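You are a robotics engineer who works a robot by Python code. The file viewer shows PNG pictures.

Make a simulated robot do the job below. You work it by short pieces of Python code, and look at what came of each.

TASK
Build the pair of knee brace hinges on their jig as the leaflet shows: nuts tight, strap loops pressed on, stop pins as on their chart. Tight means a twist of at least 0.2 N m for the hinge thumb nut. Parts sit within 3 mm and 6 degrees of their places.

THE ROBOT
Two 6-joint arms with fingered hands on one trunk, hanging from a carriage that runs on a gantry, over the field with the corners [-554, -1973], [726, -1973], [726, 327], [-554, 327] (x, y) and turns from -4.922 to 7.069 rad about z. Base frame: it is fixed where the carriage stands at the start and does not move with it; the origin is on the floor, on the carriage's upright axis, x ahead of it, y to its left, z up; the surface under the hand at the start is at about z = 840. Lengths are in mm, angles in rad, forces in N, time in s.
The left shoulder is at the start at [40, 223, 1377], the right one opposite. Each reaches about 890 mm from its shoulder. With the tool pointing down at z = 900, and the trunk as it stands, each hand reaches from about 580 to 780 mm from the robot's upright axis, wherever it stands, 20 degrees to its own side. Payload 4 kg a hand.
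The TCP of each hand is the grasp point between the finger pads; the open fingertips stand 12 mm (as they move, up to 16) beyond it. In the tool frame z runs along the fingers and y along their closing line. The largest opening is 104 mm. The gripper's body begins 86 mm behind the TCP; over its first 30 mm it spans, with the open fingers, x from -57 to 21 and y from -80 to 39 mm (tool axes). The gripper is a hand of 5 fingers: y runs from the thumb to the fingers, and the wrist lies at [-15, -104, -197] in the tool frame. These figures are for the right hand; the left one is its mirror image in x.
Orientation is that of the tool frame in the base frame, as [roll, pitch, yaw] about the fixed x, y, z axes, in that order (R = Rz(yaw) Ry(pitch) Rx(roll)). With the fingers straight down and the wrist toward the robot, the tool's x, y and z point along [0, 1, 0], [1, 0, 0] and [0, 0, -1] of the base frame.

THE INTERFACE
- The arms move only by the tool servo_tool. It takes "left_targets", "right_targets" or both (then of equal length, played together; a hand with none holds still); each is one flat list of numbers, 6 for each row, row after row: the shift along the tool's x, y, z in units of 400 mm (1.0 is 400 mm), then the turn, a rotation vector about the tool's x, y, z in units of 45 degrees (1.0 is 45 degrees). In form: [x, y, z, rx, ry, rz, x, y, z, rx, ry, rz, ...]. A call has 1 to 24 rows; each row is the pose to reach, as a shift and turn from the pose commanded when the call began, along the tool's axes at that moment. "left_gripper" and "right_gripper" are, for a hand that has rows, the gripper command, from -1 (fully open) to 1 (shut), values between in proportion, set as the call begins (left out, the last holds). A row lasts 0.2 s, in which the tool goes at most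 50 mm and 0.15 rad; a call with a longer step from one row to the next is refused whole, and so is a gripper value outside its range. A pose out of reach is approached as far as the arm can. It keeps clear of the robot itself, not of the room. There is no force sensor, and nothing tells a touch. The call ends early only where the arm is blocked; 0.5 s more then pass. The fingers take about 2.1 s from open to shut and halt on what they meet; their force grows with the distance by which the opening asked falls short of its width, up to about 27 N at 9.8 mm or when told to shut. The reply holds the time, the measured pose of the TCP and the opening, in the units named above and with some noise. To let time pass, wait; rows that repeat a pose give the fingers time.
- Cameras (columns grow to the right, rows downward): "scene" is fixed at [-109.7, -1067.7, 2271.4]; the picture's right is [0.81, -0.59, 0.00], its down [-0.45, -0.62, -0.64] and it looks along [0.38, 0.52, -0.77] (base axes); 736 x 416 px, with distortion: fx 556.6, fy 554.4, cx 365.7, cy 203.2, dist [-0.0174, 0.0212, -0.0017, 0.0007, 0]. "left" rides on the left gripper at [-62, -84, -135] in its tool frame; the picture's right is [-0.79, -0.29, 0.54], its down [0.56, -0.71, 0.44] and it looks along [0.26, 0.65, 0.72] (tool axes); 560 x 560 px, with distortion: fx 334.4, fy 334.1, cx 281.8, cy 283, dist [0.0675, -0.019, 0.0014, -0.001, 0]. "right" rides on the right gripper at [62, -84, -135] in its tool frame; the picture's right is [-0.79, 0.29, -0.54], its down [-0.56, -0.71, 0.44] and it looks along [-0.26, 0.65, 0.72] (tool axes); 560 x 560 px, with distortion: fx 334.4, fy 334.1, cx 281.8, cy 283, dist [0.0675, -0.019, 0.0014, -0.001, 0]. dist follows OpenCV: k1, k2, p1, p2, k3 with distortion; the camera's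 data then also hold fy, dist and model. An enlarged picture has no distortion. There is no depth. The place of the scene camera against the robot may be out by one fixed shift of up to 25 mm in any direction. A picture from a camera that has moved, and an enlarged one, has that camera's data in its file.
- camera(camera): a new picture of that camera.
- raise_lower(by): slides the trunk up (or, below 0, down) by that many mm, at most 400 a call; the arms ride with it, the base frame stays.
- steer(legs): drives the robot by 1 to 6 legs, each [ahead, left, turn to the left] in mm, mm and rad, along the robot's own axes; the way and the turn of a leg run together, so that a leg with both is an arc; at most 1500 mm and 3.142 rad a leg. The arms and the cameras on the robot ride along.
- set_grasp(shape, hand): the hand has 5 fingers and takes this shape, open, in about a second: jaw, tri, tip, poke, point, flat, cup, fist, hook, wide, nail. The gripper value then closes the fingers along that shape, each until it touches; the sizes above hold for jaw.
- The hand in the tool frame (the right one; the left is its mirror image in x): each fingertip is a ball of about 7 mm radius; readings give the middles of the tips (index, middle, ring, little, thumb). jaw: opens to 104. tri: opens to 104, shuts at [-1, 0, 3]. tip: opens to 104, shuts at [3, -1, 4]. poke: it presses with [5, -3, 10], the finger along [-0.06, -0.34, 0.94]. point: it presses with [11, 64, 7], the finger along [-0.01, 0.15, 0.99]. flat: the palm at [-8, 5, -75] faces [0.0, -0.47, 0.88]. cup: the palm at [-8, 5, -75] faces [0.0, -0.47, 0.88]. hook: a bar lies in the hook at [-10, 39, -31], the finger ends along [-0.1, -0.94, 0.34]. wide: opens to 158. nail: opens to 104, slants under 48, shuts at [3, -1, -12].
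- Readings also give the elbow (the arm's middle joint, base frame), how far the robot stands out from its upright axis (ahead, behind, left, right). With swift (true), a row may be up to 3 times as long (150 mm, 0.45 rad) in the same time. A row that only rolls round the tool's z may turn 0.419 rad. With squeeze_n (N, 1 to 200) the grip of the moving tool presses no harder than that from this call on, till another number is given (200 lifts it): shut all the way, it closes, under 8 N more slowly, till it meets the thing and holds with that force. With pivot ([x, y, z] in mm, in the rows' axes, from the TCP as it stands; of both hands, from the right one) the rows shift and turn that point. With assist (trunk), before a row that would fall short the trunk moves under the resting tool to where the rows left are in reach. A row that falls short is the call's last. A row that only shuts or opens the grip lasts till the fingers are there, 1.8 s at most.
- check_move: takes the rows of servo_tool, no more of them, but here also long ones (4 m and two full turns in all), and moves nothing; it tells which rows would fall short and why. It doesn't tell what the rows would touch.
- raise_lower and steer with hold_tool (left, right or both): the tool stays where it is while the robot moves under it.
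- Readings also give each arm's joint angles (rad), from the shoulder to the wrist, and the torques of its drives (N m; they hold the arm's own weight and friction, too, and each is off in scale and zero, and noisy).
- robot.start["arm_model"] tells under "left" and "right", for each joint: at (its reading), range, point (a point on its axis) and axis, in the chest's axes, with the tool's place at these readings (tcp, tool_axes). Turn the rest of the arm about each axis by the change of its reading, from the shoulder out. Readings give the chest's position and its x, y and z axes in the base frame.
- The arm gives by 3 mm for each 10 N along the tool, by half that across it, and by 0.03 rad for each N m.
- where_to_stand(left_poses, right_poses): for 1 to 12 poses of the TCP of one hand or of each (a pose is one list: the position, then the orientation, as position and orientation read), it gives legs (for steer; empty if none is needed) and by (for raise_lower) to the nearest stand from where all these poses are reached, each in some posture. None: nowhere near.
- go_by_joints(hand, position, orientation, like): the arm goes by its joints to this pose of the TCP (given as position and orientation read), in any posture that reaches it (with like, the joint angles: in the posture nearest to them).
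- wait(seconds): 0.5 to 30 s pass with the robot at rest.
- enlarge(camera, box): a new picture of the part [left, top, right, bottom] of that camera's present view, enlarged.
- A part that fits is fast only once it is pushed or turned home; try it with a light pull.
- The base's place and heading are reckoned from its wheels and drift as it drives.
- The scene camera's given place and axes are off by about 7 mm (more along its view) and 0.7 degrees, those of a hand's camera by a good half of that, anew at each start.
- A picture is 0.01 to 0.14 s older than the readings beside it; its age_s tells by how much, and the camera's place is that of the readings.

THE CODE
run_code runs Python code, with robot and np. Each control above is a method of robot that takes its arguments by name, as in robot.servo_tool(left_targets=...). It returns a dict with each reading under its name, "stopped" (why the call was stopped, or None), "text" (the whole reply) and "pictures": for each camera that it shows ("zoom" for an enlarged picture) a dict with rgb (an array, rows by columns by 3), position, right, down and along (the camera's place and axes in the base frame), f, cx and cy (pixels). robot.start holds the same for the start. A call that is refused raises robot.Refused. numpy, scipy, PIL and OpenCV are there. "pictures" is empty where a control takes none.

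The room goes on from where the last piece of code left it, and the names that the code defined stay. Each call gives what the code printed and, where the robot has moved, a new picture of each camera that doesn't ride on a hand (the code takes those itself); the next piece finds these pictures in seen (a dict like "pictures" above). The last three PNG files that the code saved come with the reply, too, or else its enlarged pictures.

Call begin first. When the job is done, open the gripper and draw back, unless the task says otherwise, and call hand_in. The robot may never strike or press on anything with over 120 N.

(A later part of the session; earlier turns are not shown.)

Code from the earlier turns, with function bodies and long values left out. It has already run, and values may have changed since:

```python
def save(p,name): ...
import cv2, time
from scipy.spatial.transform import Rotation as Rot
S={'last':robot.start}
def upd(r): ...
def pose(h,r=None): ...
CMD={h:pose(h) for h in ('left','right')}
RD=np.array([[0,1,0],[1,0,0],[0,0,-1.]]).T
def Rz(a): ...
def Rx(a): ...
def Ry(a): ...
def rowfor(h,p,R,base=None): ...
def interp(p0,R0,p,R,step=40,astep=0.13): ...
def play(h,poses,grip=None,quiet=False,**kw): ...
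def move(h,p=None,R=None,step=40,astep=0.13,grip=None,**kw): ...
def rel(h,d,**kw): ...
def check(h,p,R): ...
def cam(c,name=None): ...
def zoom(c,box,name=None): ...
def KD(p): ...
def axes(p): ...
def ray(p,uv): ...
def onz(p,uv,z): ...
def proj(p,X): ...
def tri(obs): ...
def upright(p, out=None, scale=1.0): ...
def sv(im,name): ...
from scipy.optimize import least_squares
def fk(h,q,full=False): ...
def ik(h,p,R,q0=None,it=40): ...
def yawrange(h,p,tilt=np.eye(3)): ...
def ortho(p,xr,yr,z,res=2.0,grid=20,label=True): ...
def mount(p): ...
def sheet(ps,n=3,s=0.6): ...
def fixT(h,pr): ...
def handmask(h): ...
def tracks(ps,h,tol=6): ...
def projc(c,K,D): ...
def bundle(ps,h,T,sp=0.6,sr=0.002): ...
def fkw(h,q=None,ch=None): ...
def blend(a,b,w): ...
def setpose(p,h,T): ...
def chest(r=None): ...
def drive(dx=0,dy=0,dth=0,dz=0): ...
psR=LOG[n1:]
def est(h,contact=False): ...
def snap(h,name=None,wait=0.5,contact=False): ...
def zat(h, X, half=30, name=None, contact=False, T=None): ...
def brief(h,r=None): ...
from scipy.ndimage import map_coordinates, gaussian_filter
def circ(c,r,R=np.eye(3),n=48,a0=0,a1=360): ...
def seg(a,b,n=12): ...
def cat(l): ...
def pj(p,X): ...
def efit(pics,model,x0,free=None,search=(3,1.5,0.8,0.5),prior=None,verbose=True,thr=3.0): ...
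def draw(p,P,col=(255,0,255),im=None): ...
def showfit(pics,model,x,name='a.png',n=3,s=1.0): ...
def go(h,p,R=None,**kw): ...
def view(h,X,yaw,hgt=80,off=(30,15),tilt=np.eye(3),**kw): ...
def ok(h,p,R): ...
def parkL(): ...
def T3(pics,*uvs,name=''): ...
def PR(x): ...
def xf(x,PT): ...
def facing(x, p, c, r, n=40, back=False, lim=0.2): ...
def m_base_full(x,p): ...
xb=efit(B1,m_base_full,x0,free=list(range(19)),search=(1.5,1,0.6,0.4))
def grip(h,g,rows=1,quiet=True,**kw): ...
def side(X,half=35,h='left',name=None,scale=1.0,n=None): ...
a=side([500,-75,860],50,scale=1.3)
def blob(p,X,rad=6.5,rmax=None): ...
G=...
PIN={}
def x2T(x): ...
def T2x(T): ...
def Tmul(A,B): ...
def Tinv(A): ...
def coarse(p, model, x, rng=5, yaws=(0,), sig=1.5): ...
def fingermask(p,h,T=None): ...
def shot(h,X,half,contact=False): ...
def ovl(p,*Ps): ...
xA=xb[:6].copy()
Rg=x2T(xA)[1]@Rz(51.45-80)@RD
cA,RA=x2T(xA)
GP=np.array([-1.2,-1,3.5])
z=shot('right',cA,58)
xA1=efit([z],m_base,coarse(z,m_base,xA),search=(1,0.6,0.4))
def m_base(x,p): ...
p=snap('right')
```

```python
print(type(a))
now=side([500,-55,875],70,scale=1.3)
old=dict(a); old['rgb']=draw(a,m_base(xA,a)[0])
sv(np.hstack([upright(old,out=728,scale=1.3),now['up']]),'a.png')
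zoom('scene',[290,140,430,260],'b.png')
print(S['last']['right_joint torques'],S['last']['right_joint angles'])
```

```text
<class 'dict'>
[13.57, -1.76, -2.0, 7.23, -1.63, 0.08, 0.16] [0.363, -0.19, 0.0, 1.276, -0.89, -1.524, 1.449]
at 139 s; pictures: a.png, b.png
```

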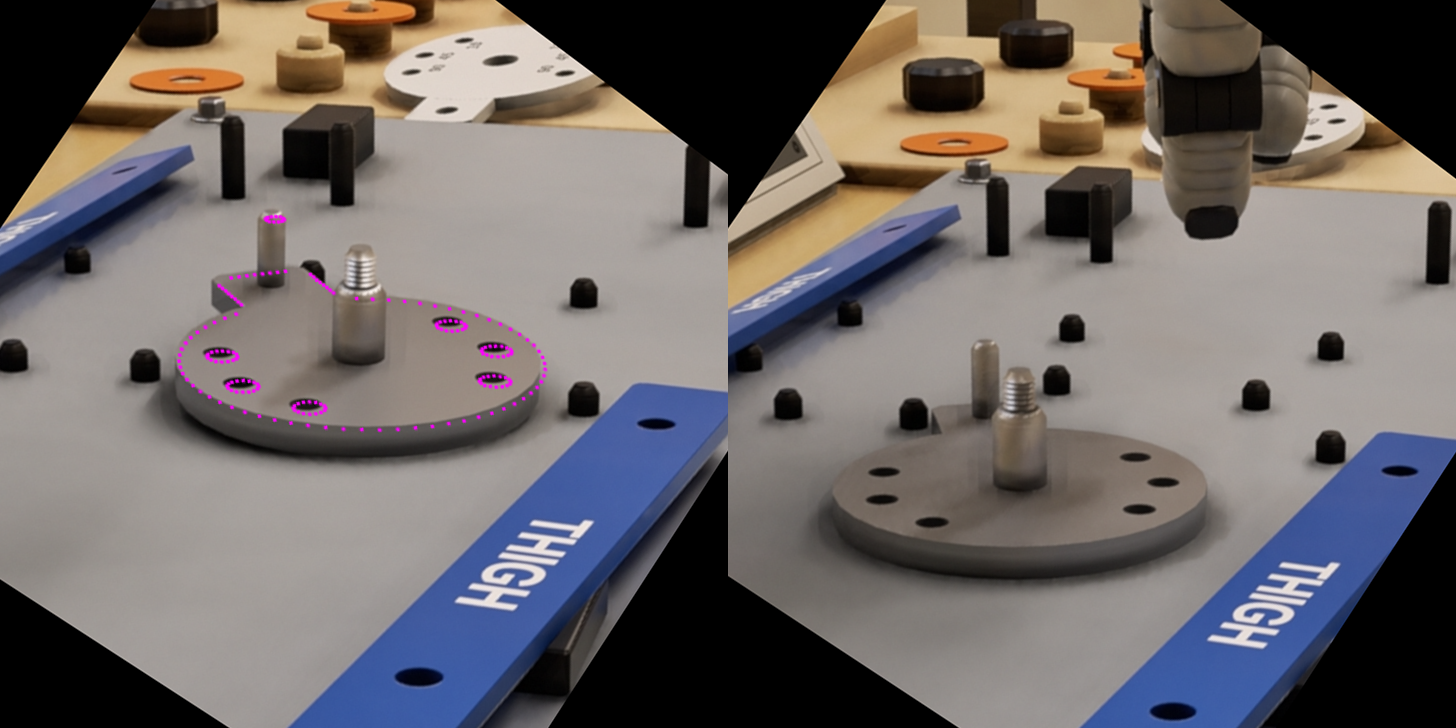

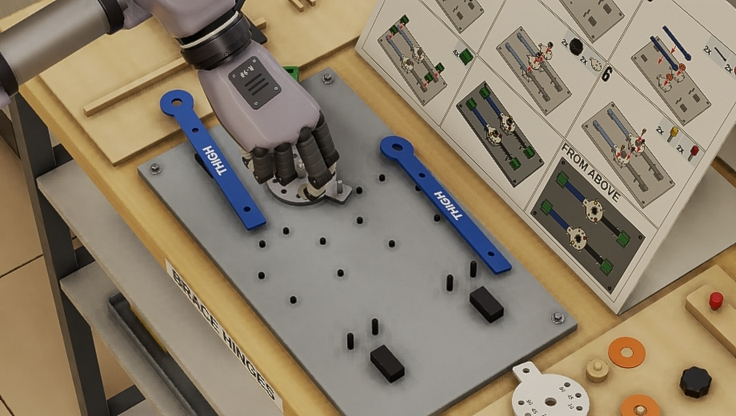

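```python
c0=onz(z,(140,403),877.5); t0=onz(z,(183,191),870.7); print(c0,t0)
xA=np.r_[c0[:2],856.5,0,0,np.degrees(np.arctan2(*(t0-c0)[1::-1]))]
Rg=Rz(-85)@RD
go('right',xA[:3]+[0,0,8.7+45]-Rg@(GP+[18,10,0]),Rg)
upd(robot.wait(seconds=0.5))
z=shot('right',xA[:3],58)
xA1=efit([z],m_base,coarse(z,m_base,xA,yaws=(-4,0,4)),search=(1,0.6,0.4)); print(xA1-xA)
sv(ovl(z,m_base(xA1,z)[0]),'a.png')
```

```text
[507.414 -30.205 877.5  ] [526.244 -69.669 870.7  ]
right t 139.5 cmd [489.9 -22.7 913.7] fk-cmd [0.9 0.1 0.6] [-0.2 -0.4  0.1] w 33.9  
fit [507.58 -31.1  857.92   0.08  -0.01 -64.22] n 143 inl 1.0 med 0.03
[ 0.163 -0.895  1.417  0.082 -0.007  0.273]
at 140 s; pictures: scene, a.png
```

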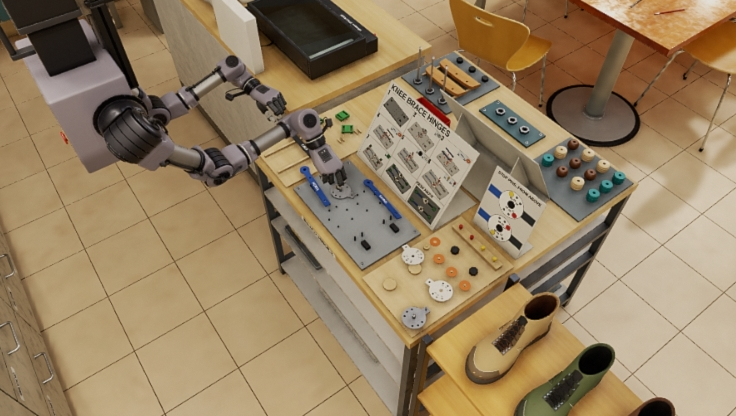

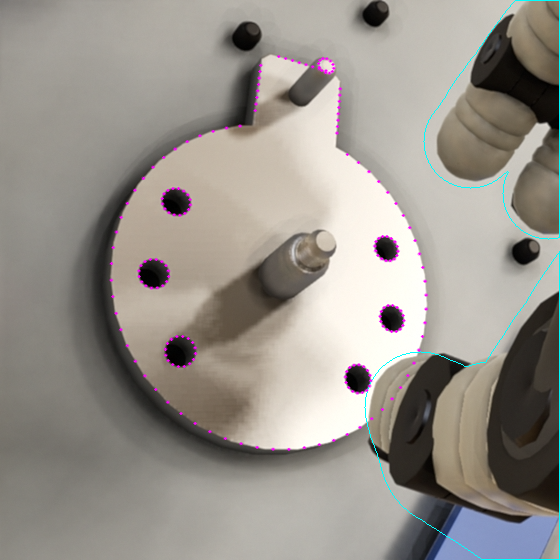

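```python
pg=xA1[:3]+[0,0,9.0]-Rg@GP
go('right',pg+[0,0,30],Rg,quiet=True)
move('right',pg,step=8)
upd(robot.wait(seconds=0.5))
z=shot('right',xA1[:3],55)
xA2=efit([z],m_base,xA1,search=(1,0.6,0.4))
s=side(xA1[:3]+[0,0,10],40)
sv(np.hstack([ovl(z,m_base(xA2,z)[0]),s['up']]),'a.png')
```

```text
right t 141.8 cmd [508.9 -32.  870.4] fk-cmd [ 0.7 -0.8 -0.1] [-0.2 -0.1  0.1] w 33.9  
fit [507.39 -30.13 857.92   0.03   0.21 -64.27] n 79 inl 1.0 med 0.023
at 142 s; pictures: scene, a.png
```

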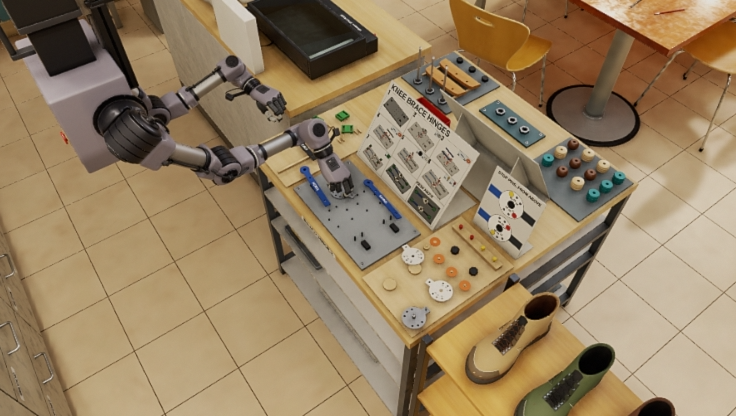

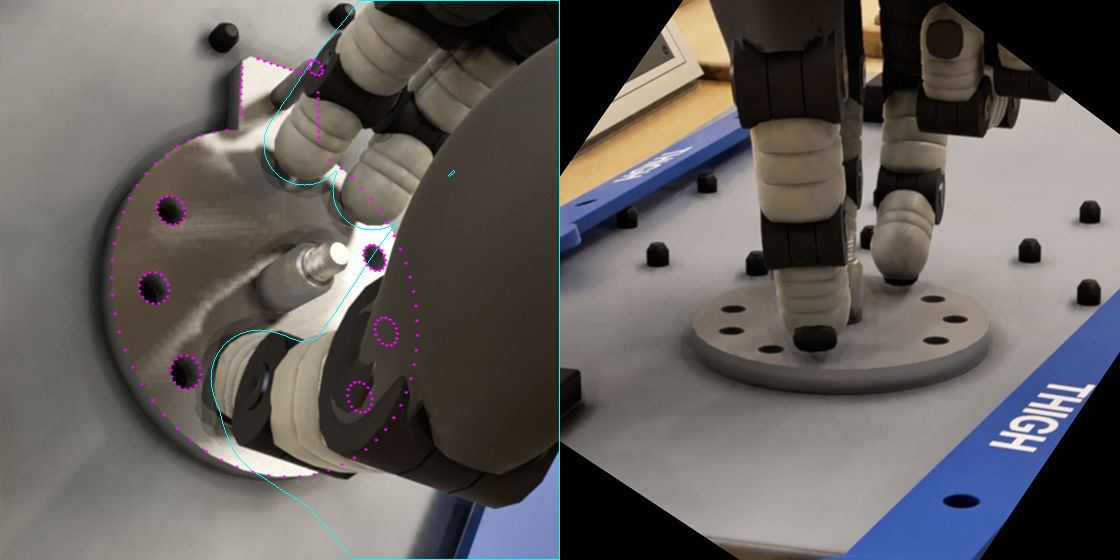

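```python
rel('right',[0,0.8,0],quiet=True)
grip('right',1.0,squeeze_n=15,quiet=False); brief('right')
z=shot('right',xA1[:3],55,contact=True)
xA3=efit([z],m_base,coarse(z,m_base,xA2,rng=4,yaws=(-6,-3,0,3,6)),search=(1,0.6,0.4))
IH=Tmul(Tinv(z['T']),x2T(xA3)); print(T2x(IH))
rel('right',[0,0,35],step=8); upd(robot.wait(seconds=0.5))
def inhand(h,model,IH,half,rng=3,yaws=(0,),center=None,**kw):
    T=est(h); x=T2x(Tmul(T,IH)); z=shot(h,x[:3] if center is None else x[:3]+x2T(x)[1]@center,half)
    x=efit([z],model,coarse(z,model,x,rng=rng,yaws=yaws) if rng else x,search=(1,0.6,0.4),**kw)
    IH2=Tmul(Tinv(z['T']),x2T(x)); print('in hand',IH2[0].round(2),'change',(IH2[0]-IH[0]).round(2),np.degrees(Rot.from_matrix(IH2[1]@IH[1].T).as_rotvec()).round(2))
    z['ov']=ovl(z,model(x,z)[0]); z['x']=x
    return IH2,z
IH,z2=inhand('right',m_base,IH,55)
s=side(z2['x'][:3]+[0,0,10],45)
sv(np.hstack([ovl(z,m_base(xA3,z)[0]),z2['ov'],s['up']]),'a.png')
```

```text
grip 1.0 w 3.0 [[5.4, 6.3, 2.4], [-9.3, 5.9, 4.0], [-27.4, -5.3, -64.9], [-42.8, -8.2, -70.3], [-0.1, -10.3, 2.3]]
right t 145.8 cmd [508.9 -31.2 870.4] fk-cmd [ 1.2 -1.  -0.2] [-0.2 -0.2  0.1] w 3.0  
fit [508.01 -32.47 858.5    1.17   0.4  -66.2 ] n 77 inl 0.99 med 0.031
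[  -2.087    0.018   11.73  -178.931   -0.694   71.304]
right t 147.1 cmd [508.9 -31.2 905.4] fk-cmd [ 0.8 -0.6 -0.3] [-0.2 -0.2  0.2] w 1.4  
fit [507.35 -32.05 893.21   2.42   2.91 -69.73] n 79 inl 0.97 med 0.037
in hand [-1.96  0.36 12.07] change [0.12 0.34 0.34] [2.65 0.53 3.58]
at 148 s; pictures: scene, a.png
```

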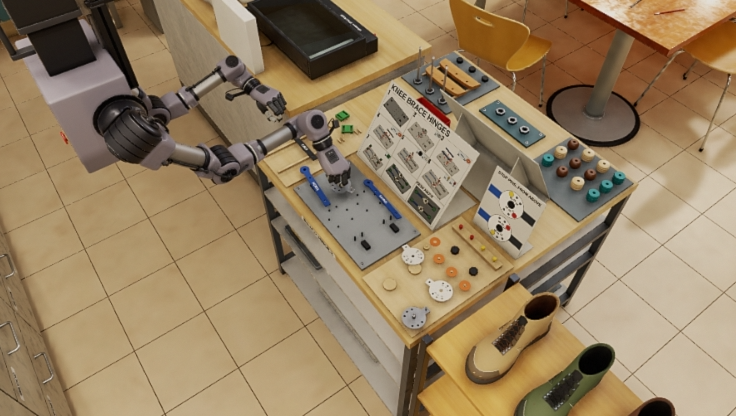

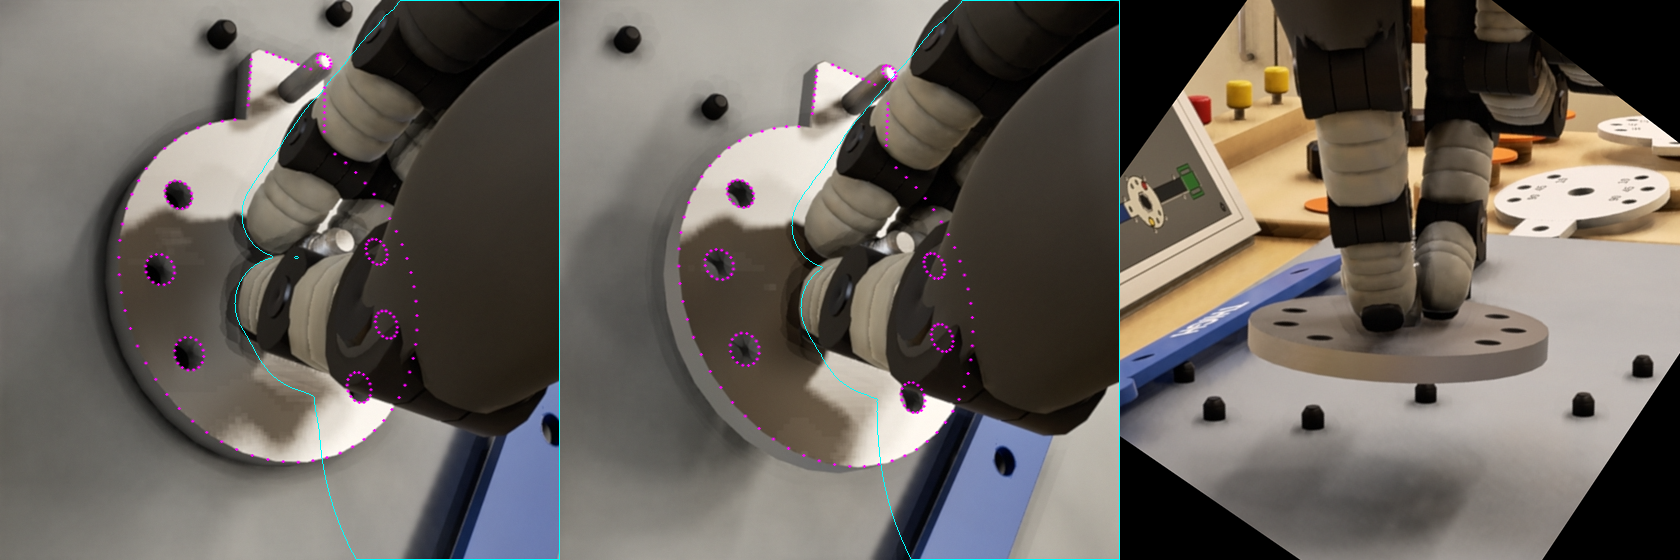

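```python
SP=111.55
JP=np.array([[cx+s*a,b,3.3] for cx in (0,SP) for a,b in ((13.7,44.9),(35.0,14.1),(26.66,-26.66)) for s in (1,-1)])
JIG=np.array([445.5,-121.3,851.0,0,0,0])
def regjig(pics,x0,sz=1.0,verbose=True,excl=None):
    x=np.array(x0,float)
    for it in range(2):
        W=xf(x,(JP,JP))[0]; obs=[]
        for p in pics:
            for k,X in enumerate(W):
                uv=blob(p,X,rad=7.5 if it==0 else 6.5)
                if uv is None: continue
                if 'mask' in p and cv2.erode(p['mask'],np.ones((25,25),np.uint8))[int(uv[1]),int(uv[0])]==0: continue
                obs.append((p,k,uv))
        if not obs: print('no pins'); return x
        def f(y):
            xx=x.copy(); xx[[0,1,2,5]]=y; W=xf(xx,(JP,JP))[0]
            r=[(pj(p,W[k])[0]-uv)*((W[k]-p['position'])@p['along'])/p['f'] for p,k,uv in obs]
            return np.r_[np.ravel(r),(y[2]-x0[2])/sz*0.1,(y[3]-x0[5])/0.5*0.1]
        sol=least_squares(f,x[[0,1,2,5]],loss='cauchy',f_scale=0.2); x[[0,1,2,5]]=sol.x
    if verbose: print('jig',x.round(2),'pins',[k for p,k,uv in obs],np.linalg.norm(sol.fun[:-2].reshape(-1,2),axis=1).round(2))
    return x
def jigT(dx,dy,dz,yaw=0,J=None): return Tmul(x2T(JIG if J is None else J),(np.array([dx,dy,dz],float),Rz(yaw)))
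def hand_for(Tobj,IH): return Tmul(Tobj,Tinv(IH))
rel('right',[0,0,12],step=12,quiet=True)
Th=hand_for(jigT(0,0,6.5+45,90),IH)
mid=(CMD['right'][0]+Th[0])/2
go('right',mid,RD,quiet=True,astep=0.11); go('right',*Th,astep=0.11)
upd(robot.wait(seconds=0.5))
IH,z2=inhand('right',m_base,IH,60,yaws=(-6,-3,0,3,6))
zz=shot('right',jigT(20,10,0)[0],85)
J=regjig([zz],JIG)
sv(np.hstack([z2['ov'],ovl(zz,xf(J,(JP,JP))[0])]),'a.png')
```

```text
right t 154.5 cmd [ 443.  -121.8  914.5] fk-cmd [ 2.  -1.6 -0. ] [-0.3 -0.4  0.2] w 1.0  
fit [ 446.23 -121.37  902.07    0.53    0.82   89.59] n 68 inl 0.99 med 0.038
in hand [-2.    0.6  12.68] change [-0.04  0.24  0.61] [0.9  0.51 0.62]
jig [ 445.37 -121.54  850.6     0.      0.      0.12] pins [1, 3, 4, 5] [0.24 0.54 0.56 0.06]
at 155 s; pictures: scene, a.png
```

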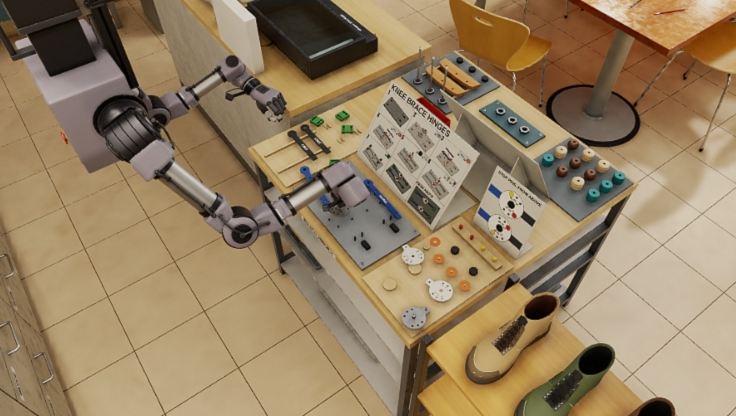

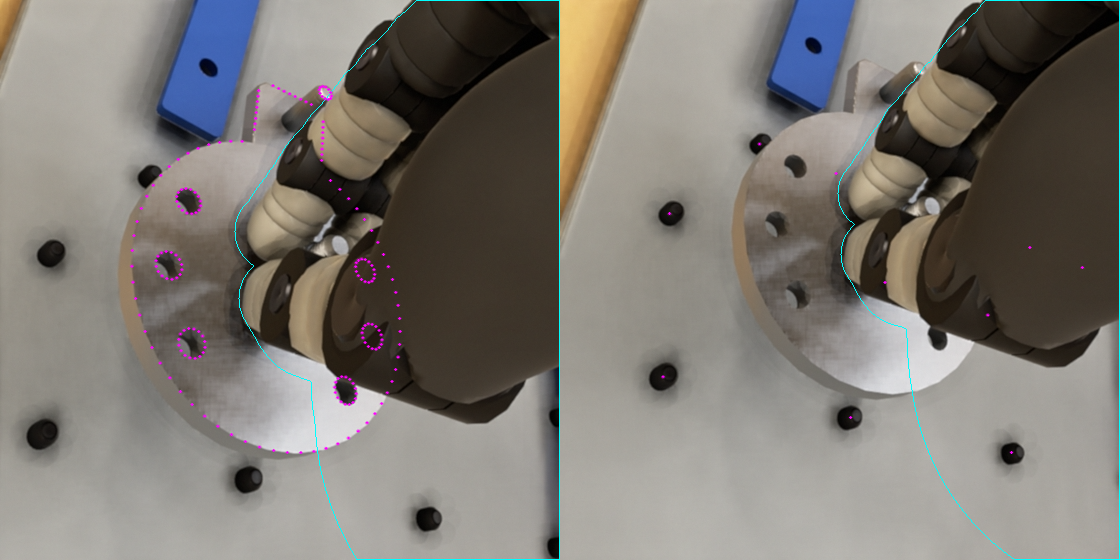

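```python
def servo(h,Tnow,Tgoal,**kw):
    # move the hand so that the thing seen at Tnow comes to Tgoal
    D=Tmul(Tgoal,Tinv(Tnow)); T=Tmul(D,CMD[h]); return move(h,T[0],Rot.from_matrix(T[1]).as_matrix(),**kw)
JIG=J
servo('right',x2T(z2['x']),jigT(0,0,6.5+9,90),step=10)
upd(robot.wait(seconds=0.5))
IH,z2=inhand('right',m_base,IH,60,rng=1.5)
J=regjig([z2],JIG)
sl=zat('left',jigT(0,0,10)[0],50)
xl=efit([sl],m_base,coarse(sl,m_base,z2['x'],rng=3),free=[0,2,5],search=(1,0.6,0.4))
sl2=dict(sl); sl2['rgb']=ovl(sl,m_base(xl,sl)[0],xf(J,(JP,JP))[0])
sv(np.hstack([ovl(z2,m_base(z2['x'],z2)[0],xf(J,(JP,JP))[0]),upright(sl2,out=560)]),'a.png')
```

```text
right t 156.1 cmd [ 442.1 -122.2  878.5] fk-cmd [ 0.6 -1.6 -1. ] [-0.5  0.1  0.2] w 1.0  
fit [ 445.14 -121.65  866.35   -0.05    0.18   89.88] n 79 inl 0.99 med 0.022
in hand [-1.95  0.42 12.38] change [ 0.05 -0.17 -0.3 ] [ 0.26 -0.23  0.15]
jig [ 446.84 -121.54  850.6     0.      0.      0.12] pins [3] [0.]
fit [ 445.74 -125.58  866.35   -0.05    0.18   89.76] n 123 inl 0.89 med 0.105
at 157 s; pictures: scene, a.png
```

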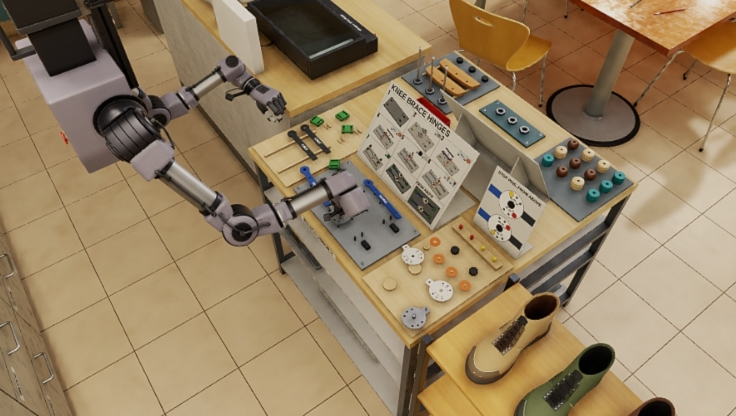

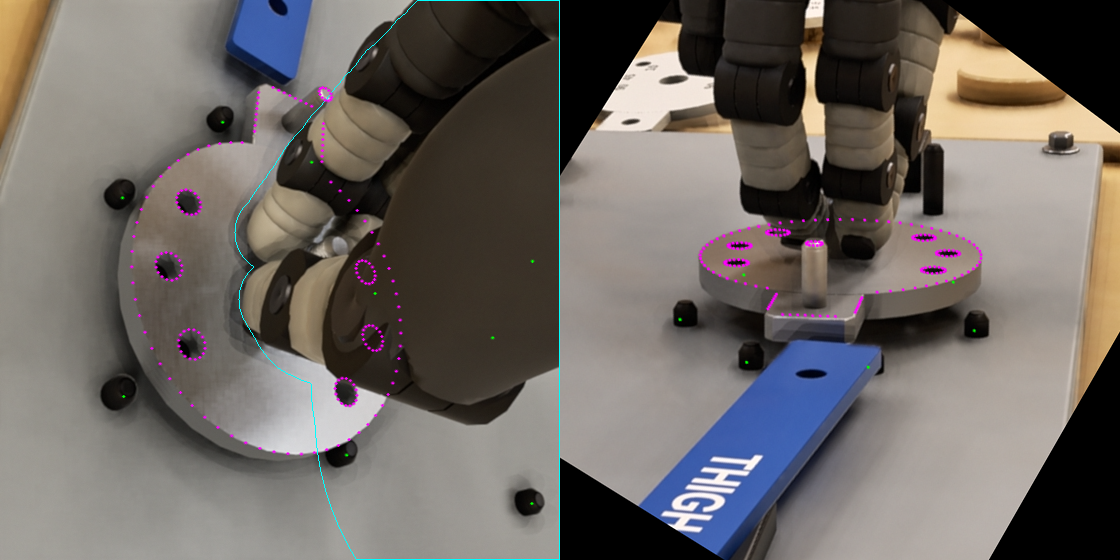

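```python
def revol(x,p,c,prof,n=16):
    C,R=PR(x); o=R.T@(p['position']-C); c=np.array(c,float); prof=np.array(prof,float)
    d=c+[0,0,prof[:,0].mean()]-o; d/=np.linalg.norm(d); e1=np.cross(d,[0,0,1.]); e1/=np.linalg.norm(e1); e2=np.cross(e1,d)
    a=np.linspace(0,2*np.pi,n,endpoint=False)+0.1; N=np.cos(a)[:,None]*e1+np.sin(a)[:,None]*e2
    nh=np.linalg.norm(N[:,:2],axis=1); j=(prof[None,:,1]*nh[:,None]+prof[None,:,0]*N[:,2:3]).argmax(1)
    P=c+np.c_[N[:,:2]/nh[:,None]*prof[j,1][:,None],prof[j,0]]
    return P,np.cross(d,N)
def m_pins(ks,prof=None):
    def m(x,p):
        pr=prof or [(0,x[6]),(x[7],x[6]),(x[8],x[9])]
        return xf(x,cat([revol(x,p,[JP[k,0],JP[k,1],0],pr) for k in ks]))
    return m
m=m_pins([1,3,4,5,11]); zz.pop('mask',None)
xp=efit([zz],m,np.r_[JIG,3,4,6,1.6],free=[0,1,2,5,6,7,8,9],search=(1.5,1,0.6,0.4),prior=[9,9,3,1,1,2,1,1,1,1])
zq=dict(z2); zq.pop('mask')
m2=m_pins([1,3,5,11])
xq=efit([zq],m2,xp,free=[0,1,2,5],search=(1.5,1,0.6,0.4),prior=[9,9,1,1,1,1,1,1,1,1])
m3=m_pins([0,2,3])
xr=efit([sl],m3,xp,free=[0,2],search=(1.5,1,0.6,0.4))
xl=efit([sl],m_base,z2['x'],free=[0,2,5],search=(1.5,1,0.6,0.4))
sv(np.hstack([ovl(zz,m(xp,zz)[0]),ovl(zq,m2(xq,zq)[0]),ovl(sl,m3(xr,sl)[0],m_base(xl,sl)[0])]),'a.png')
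```

```text
fit [ 445.58 -121.57  852.06    0.      0.     -0.1     2.81    3.43    5.83    1.45] n 59 inl 0.95 med 0.037
fit [ 445.87 -121.04  851.9     0.      0.     -0.11    2.81    3.43    5.83    1.45] n 53 inl 1.0 med 0.042
fit [ 445.61 -121.57  852.78    0.      0.     -0.1     2.81    3.43    5.83    1.45] n 21 inl 0.81 med 0.092
fit [ 445.29 -121.65  867.41   -0.05    0.18   89.97] n 129 inl 1.0 med 0.087
at 157 s; pictures: a.png
```

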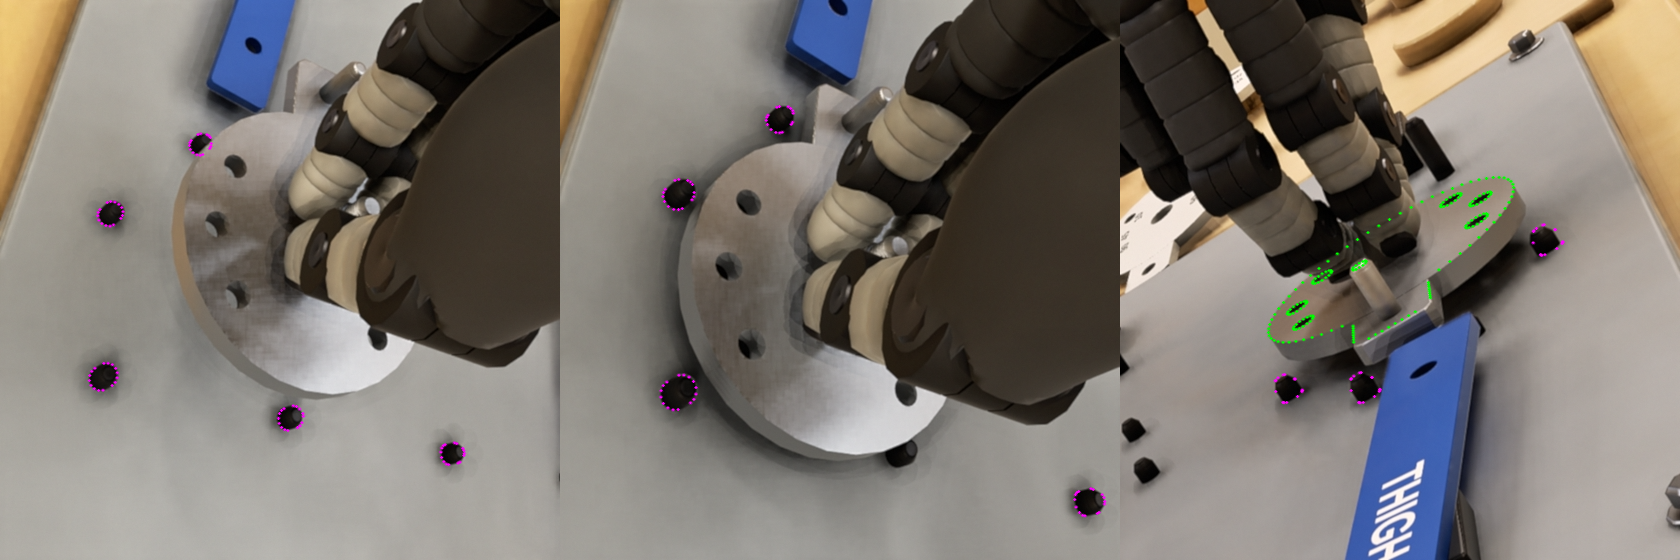

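```python
PINPROF=[(0,2.81),(3.43,2.81),(5.83,1.45)]
JIG=xq[:6].copy()
rel('right',[0.55,0.55,-1],quiet=True)
for k in range(2):
    rel('right',[0,0,-3.6],step=2)
upd(robot.wait(seconds=0.5))
z=shot('right',jigT(0,0,6)[0],60,contact=True)
x=efit([z],m_base,T2x(jigT(0,0,6,90)),search=(2,1,0.6,0.4))
mp=m_pins([1,3,5,11],PINPROF); zq=dict(z); zq.pop('mask'); xq=efit([zq],mp,JIG,free=[0,1,2,5],search=(1.5,1,0.6,0.4),prior=[9,9,1,1,1,1])
s=side(jigT(0,0,8)[0],45)
sv(np.hstack([ovl(z,m_base(x,z)[0],mp(xq,z)[0]),s['up']]),'a.png')
```

```text
right t 158.0 cmd [ 442.6 -121.6  873.9] fk-cmd [ 0.8 -1.2 -0.7] [-0.1 -0.2  0.2] w 1.6  
right t 158.7 cmd [ 442.6 -121.6  870.3] fk-cmd [ 1.9 -1.9  0. ] [-0.1 -0.3  0.1] w 1.7  
fit [ 447.1  -122.8   858.36    0.32    0.16   90.46] n 84 inl 1.0 med 0.021
fit [ 446.78 -122.57  852.03    0.      0.     -0.2 ] n 42 inl 0.98 med 0.052
at 159 s; pictures: scene, a.png
```

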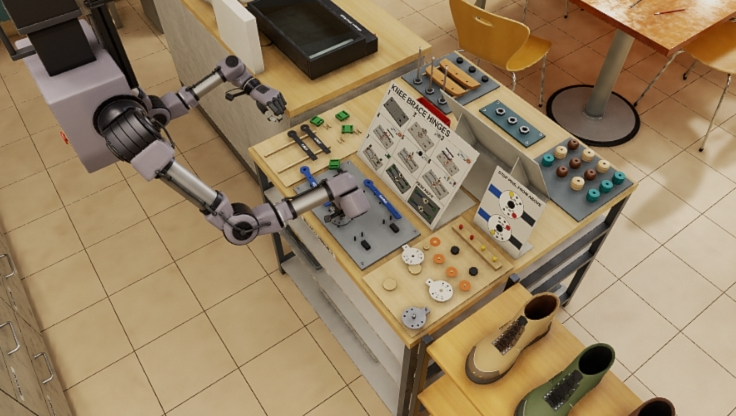

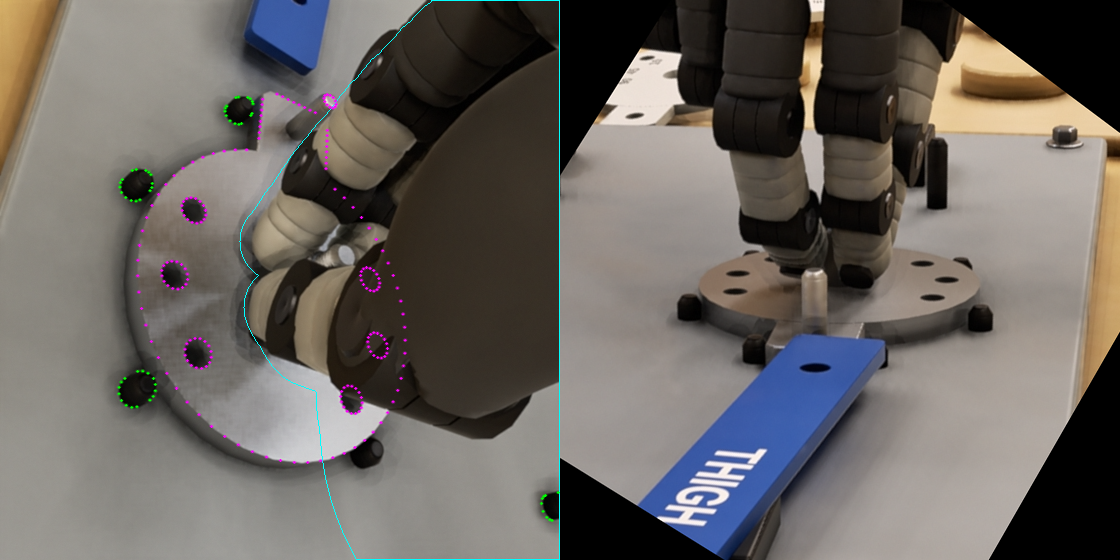

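```python
def est(h,contact=False):
    f=fkw(h)
    if contact or np.linalg.norm(f[0]-CMD[h][0])>4: return f
    return blend(CMD[h],f,0.15)
rel('right',[-0.2,0.2,-0.7],quiet=True)
grip('right',0.45)
rel('right',[0,0,45],step=12)
rel('right',CMD['right'][1]@[-18,-10,0],quiet=True); upd(robot.wait(seconds=0.5))
z=shot('right',jigT(0,0,6)[0],62)
x=efit([z],m_base,T2x(jigT(0,0,6,90)),search=(2,1,0.6,0.4))
mp=m_pins([0,1,2,3,4,5],PINPROF); xq=efit([z],mp,JIG,free=[0,1,2,5],search=(1.5,1,0.6,0.4),prior=[9,9,1,1,1,1])
sv(ovl(z,m_base(x,z)[0],mp(xq,z)[0]),'a.png')
```

```text
right t 166.7 cmd [ 442.4 -121.4  914.6] fk-cmd [-0.3 -1.4 -0.5] [-0.2 -0.2  0.2] w 29.7  
fit [ 445.58 -120.34  857.69    0.32   -0.16   89.45] n 154 inl 1.0 med 0.027
fit [ 445.53 -120.78  851.97    0.      0.     -0.21] n 51 inl 0.92 med 0.052
at 168 s; pictures: scene, a.png
```

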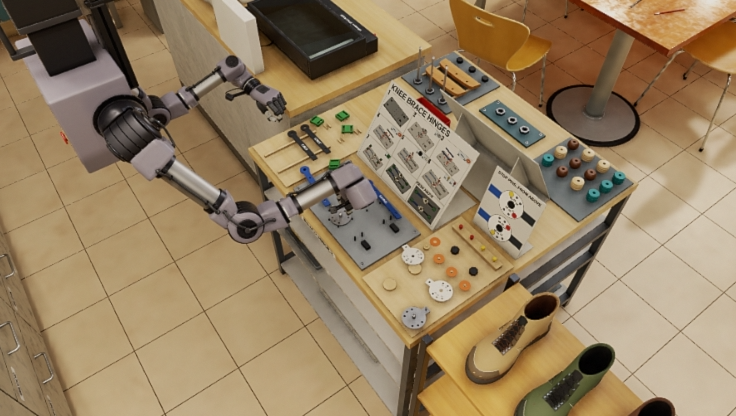

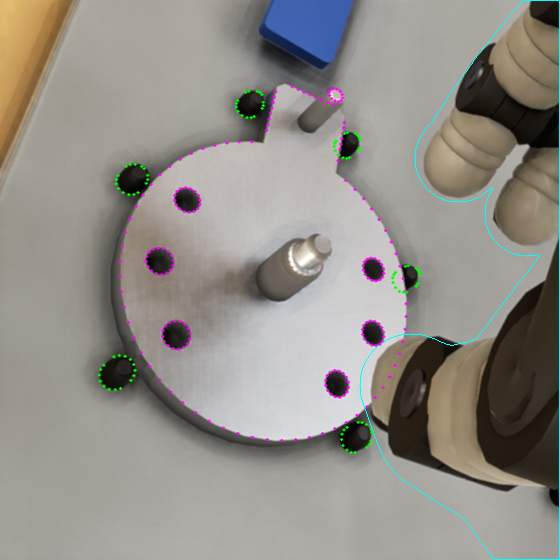

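```python
JIG=xq[:6].copy()
rel('right',[0,0,50],quiet=True)
V2=[]
for yaw in (40,-30):
    view('right',[448,30,862],yaw,110,off=(45,25)); V2.append(shot('right',[448,35,862],125))
V1=[]
for yaw in (-30,25):
    view('right',[598,-140,858],yaw,110,off=(50,35)); V1.append(shot('right',[598,-140,858],125))
sv(sheet(V2+V1,2,1),'a.png')
```

```text
Traceback (most recent call last):
  File "code40", line 6, in <module>
    view('right',[448,30,862],yaw,110,off=(45,25)); V2.append(shot('right',[448,35,862],125))
    ~~~~^^^^^^^^^^^^^^^^^^^^^^^^^^^^^^^^^^^^^^^^^^
  File "code17", line 60, in view
    go(h,np.array(X,float)-R@o,R,quiet=True,**kw); upd(robot.wait(seconds=0.5))
    ~~^^^^^^^^^^^^^^^^^^^^^^^^^^^^^^^^^^^^^^^^^^^
  File "code17", line 56, in go
    if not tx.startswith('every'): raise RuntimeError(tx[:420])
                                   ^^^^^^^^^^^^^^^^^^^^^^^^^^^^
RuntimeError: right hand would fall short: row 8, 9, 10 (row 8: the arm would meet the robot's body; short by 7.0 mm and 0.14 rad; the last pose is in reach with the trunk moved by 150.0 mm; with assist the robot looks for a place from which the rows are in reach)
right fingertips at the last pose, as now bent (base frame): [[425.0, -3.0, 968.0], [416.0, -17.0, 968.0], [383.0, -16.0, 1028.0], [374.0, -30.0, 1034.0], [384.0, 13.0,
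at 171 s; pictures: scene, 443_zoom.png
```

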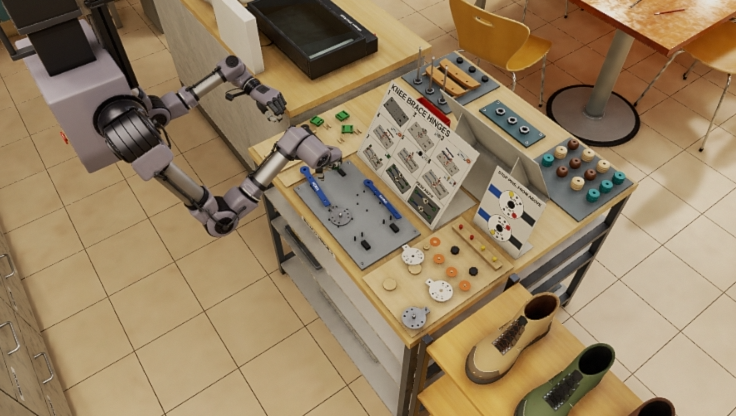

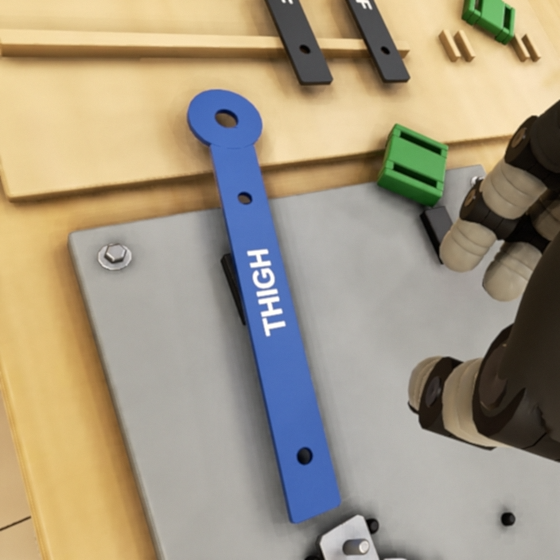

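```python
def m_bar_full(x,p):
    Re,rh,w,L,d1,r1,d2,r2=x[6:]
    return xf(x,cat([circ([0,0,0],Re,n=30,a0=50,a1=310),circ([0,0,0],rh,n=20),circ([d1,0,0],r1,n=14),circ([d2,0,0],r2,n=14),seg([18,w,0],[L-3,w,0],24),seg([18,-w,0],[L-3,-w,0],24),seg([L,-7,0],[L,7,0],8)]))
p=V2[0]; e0=onz(p,(226,119),863); h1=onz(p,(245,198),863); h2=onz(p,(305,456),863); en=onz(p,(318,513),863)
print(e0,np.linalg.norm(h1-e0),np.linalg.norm(h2-e0),np.linalg.norm(en-e0))
x0=np.r_[e0,0,0,np.degrees(np.arctan2(*(h2-e0)[1::-1])),16,5.3,9.5,np.linalg.norm(en-e0),np.linalg.norm(h1-e0),2.8,np.linalg.norm(h2-e0),3]
xt=efit([p],m_bar_full,x0,free=[0,1,5,6,7,8,9,10,11,12,13],search=(1.5,1,0.6,0.4))
pl=zat('left',[448,60,862],90)
xt2=efit([p,pl],m_bar_full,xt,free=[0,1,2,3,4,5,6,7,8,9,10,11,12,13],search=(2,1.5,1,0.6,0.4))
V1=[]
for yaw in (-30,25):
    view('right',[598,-140,858],yaw,110,off=(50,35)); V1.append(shot('right',[598,-140,858],125))
sv(sheet([ovl(p,m_bar_full(xt2,p)[0]),ovl(pl,m_bar_full(xt2,pl)[0])]+V1,2,1),'a.png')
```

```text
[458.883 118.564 863.   ] 42.977490456729065 158.69795176556136 180.15011826290214
fit [459.05 119.11 863.     0.     0.   -97.07  16.91   5.23  10.02 181.11  43.45   3.2  158.99   3.17] n 115 inl 0.99 med 0.027
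fit [459.39 119.64 862.19   0.2   -0.98 -97.41  17.03   5.28   9.99 181.55  43.97   3.21 159.63   3.15] n 139 inl 0.97 med 0.047
at 176 s; pictures: scene, a.png
```

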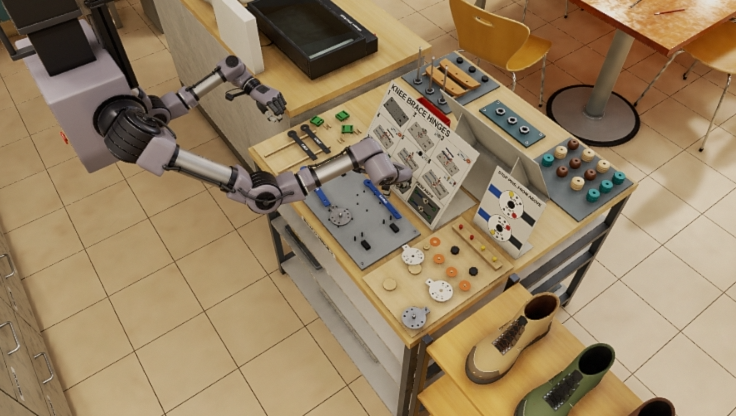

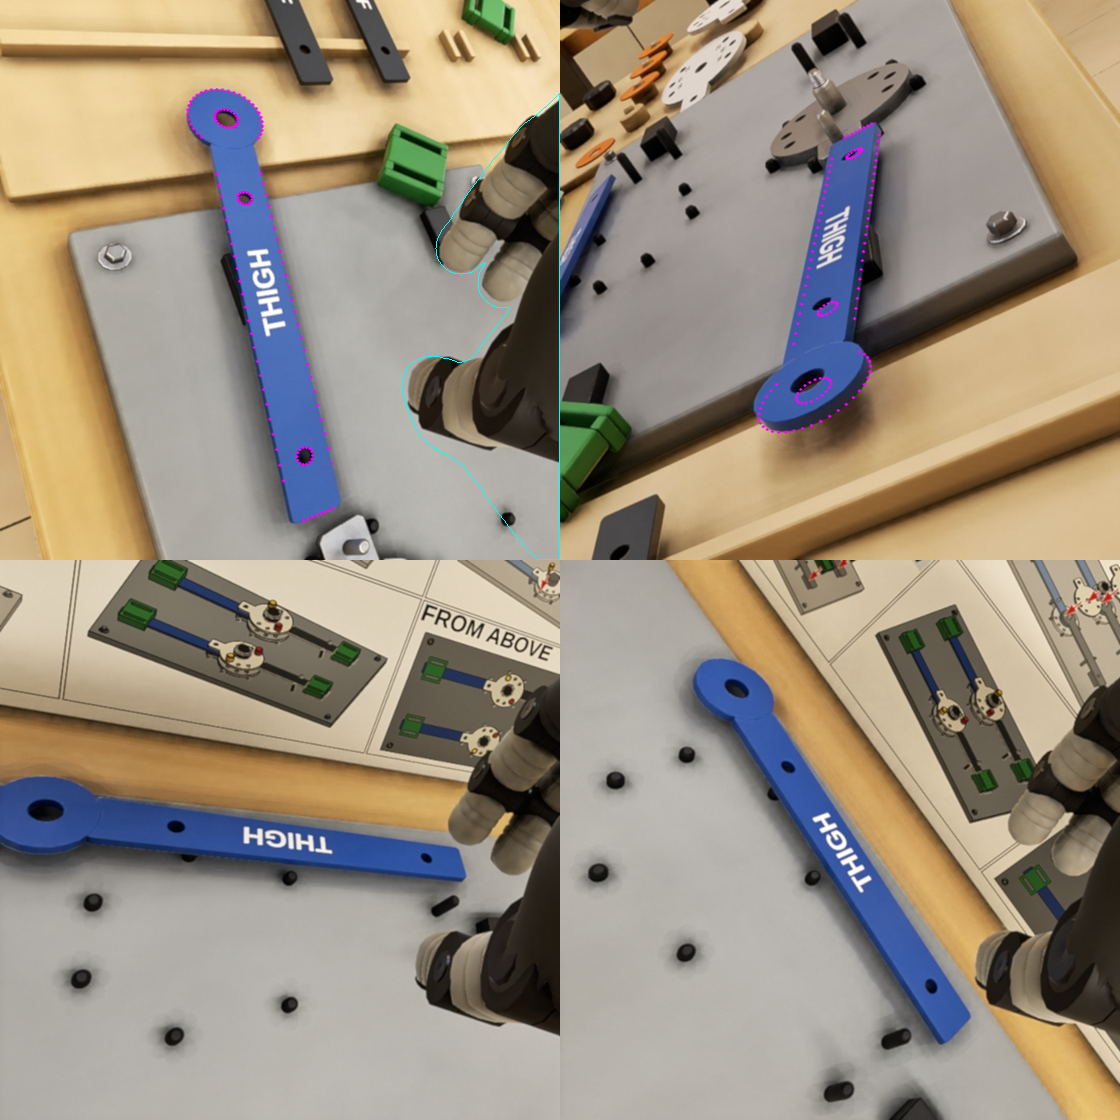

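```python
T3([p,pl],(226,119),(247,380),name='eye');T3([p,pl],(245,198),(262,303),name='h1');T3([p,pl],(305,456),(293,152),name='h2')
e0=T3(V1,(45,250),(176,128),name='eye');h1=T3(V1,(176,267),(228,207),name='h1');h2=T3(V1,(426,298),(371,426),name='h2')
d=h2-e0; print(np.linalg.norm(d),np.linalg.norm(h1-e0))
TH=[16.85,5.22,9.98,180.4,43.28,3.19,158.4,3.16]
def m_thigh(x,p): return m_bar_full(np.r_[x[:6],TH],p)
x0=np.r_[e0,-14,-np.degrees(np.arcsin(d[2]/np.linalg.norm(d))),np.degrees(np.arctan2(d[1],d[0]))]
xT1=efit(V1,m_thigh,x0,search=(2,1.5,1,0.6,0.4))
for q in V1: efit([q],m_thigh,xT1,search=(1,0.6,0.4))
sv(sheet([ovl(q,m_thigh(xT1,q)[0]) for q in V1],2,1),'a.png')
c,R=x2T(xT1)
for s_ in (0,40,60,78,95,180): print(s_,(c+R@[s_,10,0]).round(1),(c+R@[s_,-10,0]).round(1))
```

```text
eye [458.99 117.81 864.55] [0.71 0.71]
h1 [453.76  75.23 864.71] [0.54 0.54]
h2 [438.82 -38.9  865.37] [0.03 0.03]
eye [602.56 -58.03 860.59] [0.31 0.31]
h1 [ 600.76 -101.11  859.99] [0.02 0.02]
h2 [ 595.88 -215.47  859.04] [0.18 0.18]
157.59356609079526 43.12866403538032
fit [603.18 -57.25 858.78 -15.97   0.2  -92.5 ] n 171 inl 0.94 med 0.057
fit [604.19 -58.01 857.78 -15.47   0.16 -92.83] n 96 inl 0.97 med 0.044
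fit [603.08 -57.26 858.84 -15.97   0.3  -92.42] n 115 inl 0.95 med 0.04
0 [612.8 -57.7 856. ] [593.6 -56.8 861.5]
40 [611.  -97.6 855.9] [591.8 -96.8 861.4]
60 [ 610.2 -117.6  855.8] [ 591.  -116.8  861.3]
78 [ 609.4 -135.6  855.8] [ 590.2 -134.8  861.3]
95 [ 608.6 -152.6  855.7] [ 589.4 -151.7  861.2]
180 [ 604.9 -237.5  855.4] [ 585.7 -236.7  860.9]
at 176 s; pictures: a.png
```

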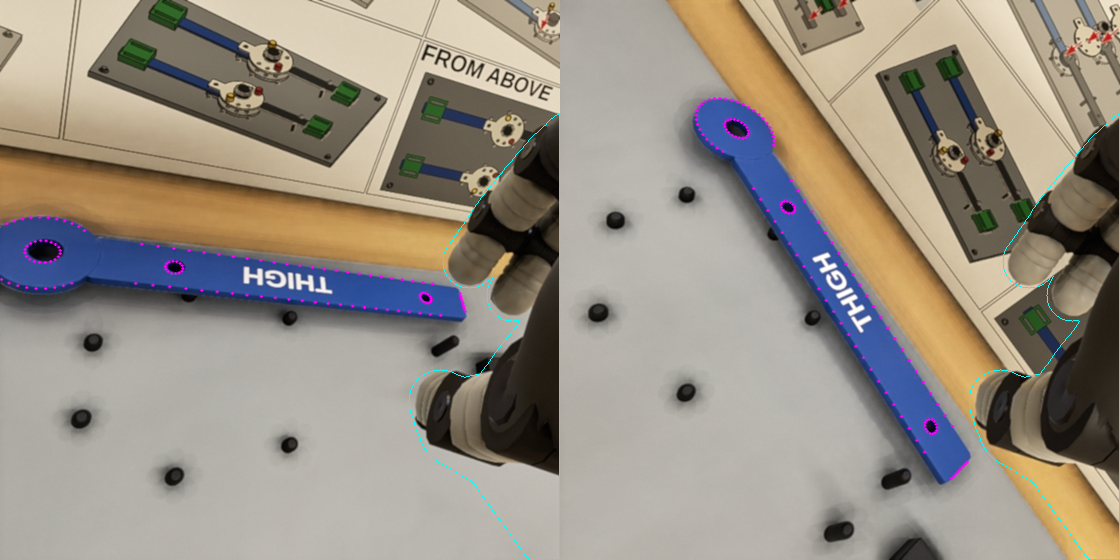

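```python
VB=[]
for yaw in (0,60):
    view('right',[500,-255,862],yaw,110,off=(45,25)); VB.append(shot('right',[500,-250,862],100))
sv(sheet(VB,2,1),'a.png')
```

```text
Traceback (most recent call last):
  File "code43", line 4, in <module>
    view('right',[500,-255,862],yaw,110,off=(45,25)); VB.append(shot('right',[500,-250,862],100))
    ~~~~^^^^^^^^^^^^^^^^^^^^^^^^^^^^^^^^^^^^^^^^^^^^
  File "code17", line 60, in view
    go(h,np.array(X,float)-R@o,R,quiet=True,**kw); upd(robot.wait(seconds=0.5))
    ~~^^^^^^^^^^^^^^^^^^^^^^^^^^^^^^^^^^^^^^^^^^^
  File "code17", line 56, in go
    if not tx.startswith('every'): raise RuntimeError(tx[:420])
                                   ^^^^^^^^^^^^^^^^^^^^^^^^^^^^
RuntimeError: right hand would fall short: row 9 (row 9: the arm is stretched; short by 6.0 mm and 0.105 rad; the last pose is in reach with the trunk moved by -100.0 mm; with assist the robot looks for a place from which the rows are in reach)
right fingertips at the last pose, as now bent (base frame): [[531.0, -278.0, 969.0], [545.0, -287.0, 969.0], [545.0, -320.0, 1029.0], [558.0, -329.0, 1035.0], [515.0, -319.0, 970.0]]
at 178 s; pictures: scene, 459_zoom.png
```

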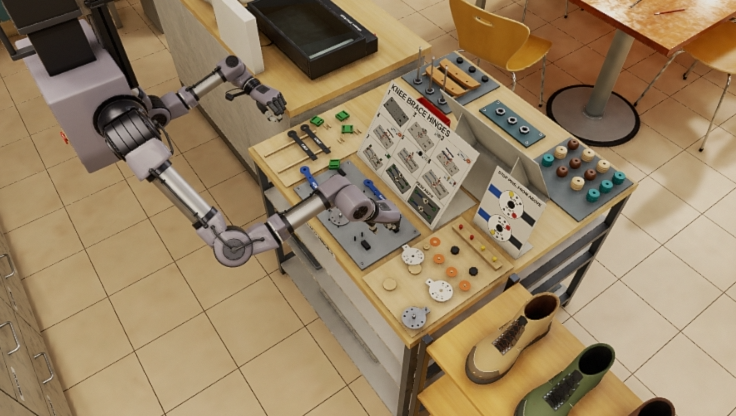

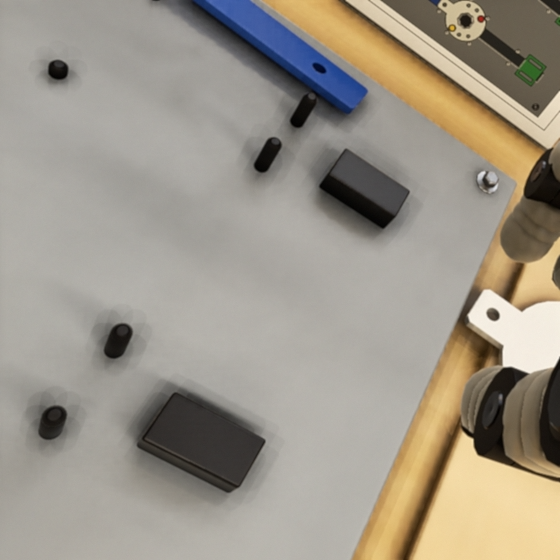

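```python
p=VB[0]
def rect(cx,cy,a,b,z,n=8): return cat([seg([cx-a,cy-b,z],[cx+a,cy-b,z],n),seg([cx+a,cy-b,z],[cx+a,cy+b,z],n),seg([cx+a,cy+b,z],[cx-a,cy+b,z],n),seg([cx-a,cy+b,z],[cx-a,cy-b,z],n)])
def m_blocks(x,p):
    by,a,b,hb,gx,gy,gh,gr=x[6:]; l=[]
    for cx in (0,SP):
        l+=[rect(cx,by,a,b,hb),seg([cx-a,by-b,0],[cx-a,by+b,0])]
        for s in (1,-1):
            l.append(revol(x,p,[cx+s*gx,gy,0],[(0,gr),(gh-2,gr),(gh,gr-1.2)]))
            l+= [seg(*[[cx+s*gx+0,gy,0],[cx+s*gx,gy,0.01]],1)][:0]
    return xf(x,cat(l))
for uv in [(176,393),(265,440),(237,486),(143,437),(345,149),(409,191)]: print(onz(p,uv,866)-JIG[:3])
for uv in [(52,425),(115,346),(262,163),(298,119)]: print(onz(p,uv,852)-JIG[:3])
xk=efit([p],m_blocks,np.r_[JIG,-138,8,16,14,13.8,-100,18,2.8],free=list(range(6,14)),search=(3,2,1,0.6,0.4))
sv(ovl(p,m_blocks(xk,p)[0]),'a.png')
c,R=x2T(xT1); Rg=Rz(xT1[5]+90)@RD
com=c+R@[78,0,0]; pg=np.r_[com[:2],860.5]-Rg@GP
grip('right',0.35)
go('right',pg+[0,0,55]-Rg@[0,12,0],Rg); upd(robot.wait(seconds=0.5))
z=shot('right',c+R@[55,0,0],85)
xT1b=efit([z],m_thigh,coarse(z,m_thigh,xT1,rng=3),search=(1,0.6,0.4),prior=[3,3,1,1,1,2])
sv(ovl(z,m_thigh(xT1b,z)[0]),'b.png')
```

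```text
[   6.31  -123.832   14.027]
[   6.338 -154.136   14.027]
[  -8.578 -153.768   14.027]
[  -8.237 -123.306   14.027]
[ 116.701 -123.418   14.027]
[ 116.981 -154.184   14.027]
[ -13.197 -100.47     0.027]
[  13.84  -100.429    0.027]
[  98.962 -100.611    0.027]
[ 126.339 -100.873    0.027]
fit [ 445.53 -120.78  851.97    0.      0.     -0.21 -138.74    7.49   15.86   12.68   13.4  -100.68   19.76    2.84] n 100 inl 0.88 med 0.075
right t 181.1 cmd [ 588.8 -133.5  919. ] fk-cmd [ 2.2 -0.4 -0.6] [-0.3 -0.1  0.3] w 34.3  
fit [602.44 -56.92 859.16 -15.95   0.63 -92.76] n 75 inl 1.0 med 0.052
at 182 s; pictures: scene, a.png, b.png
```

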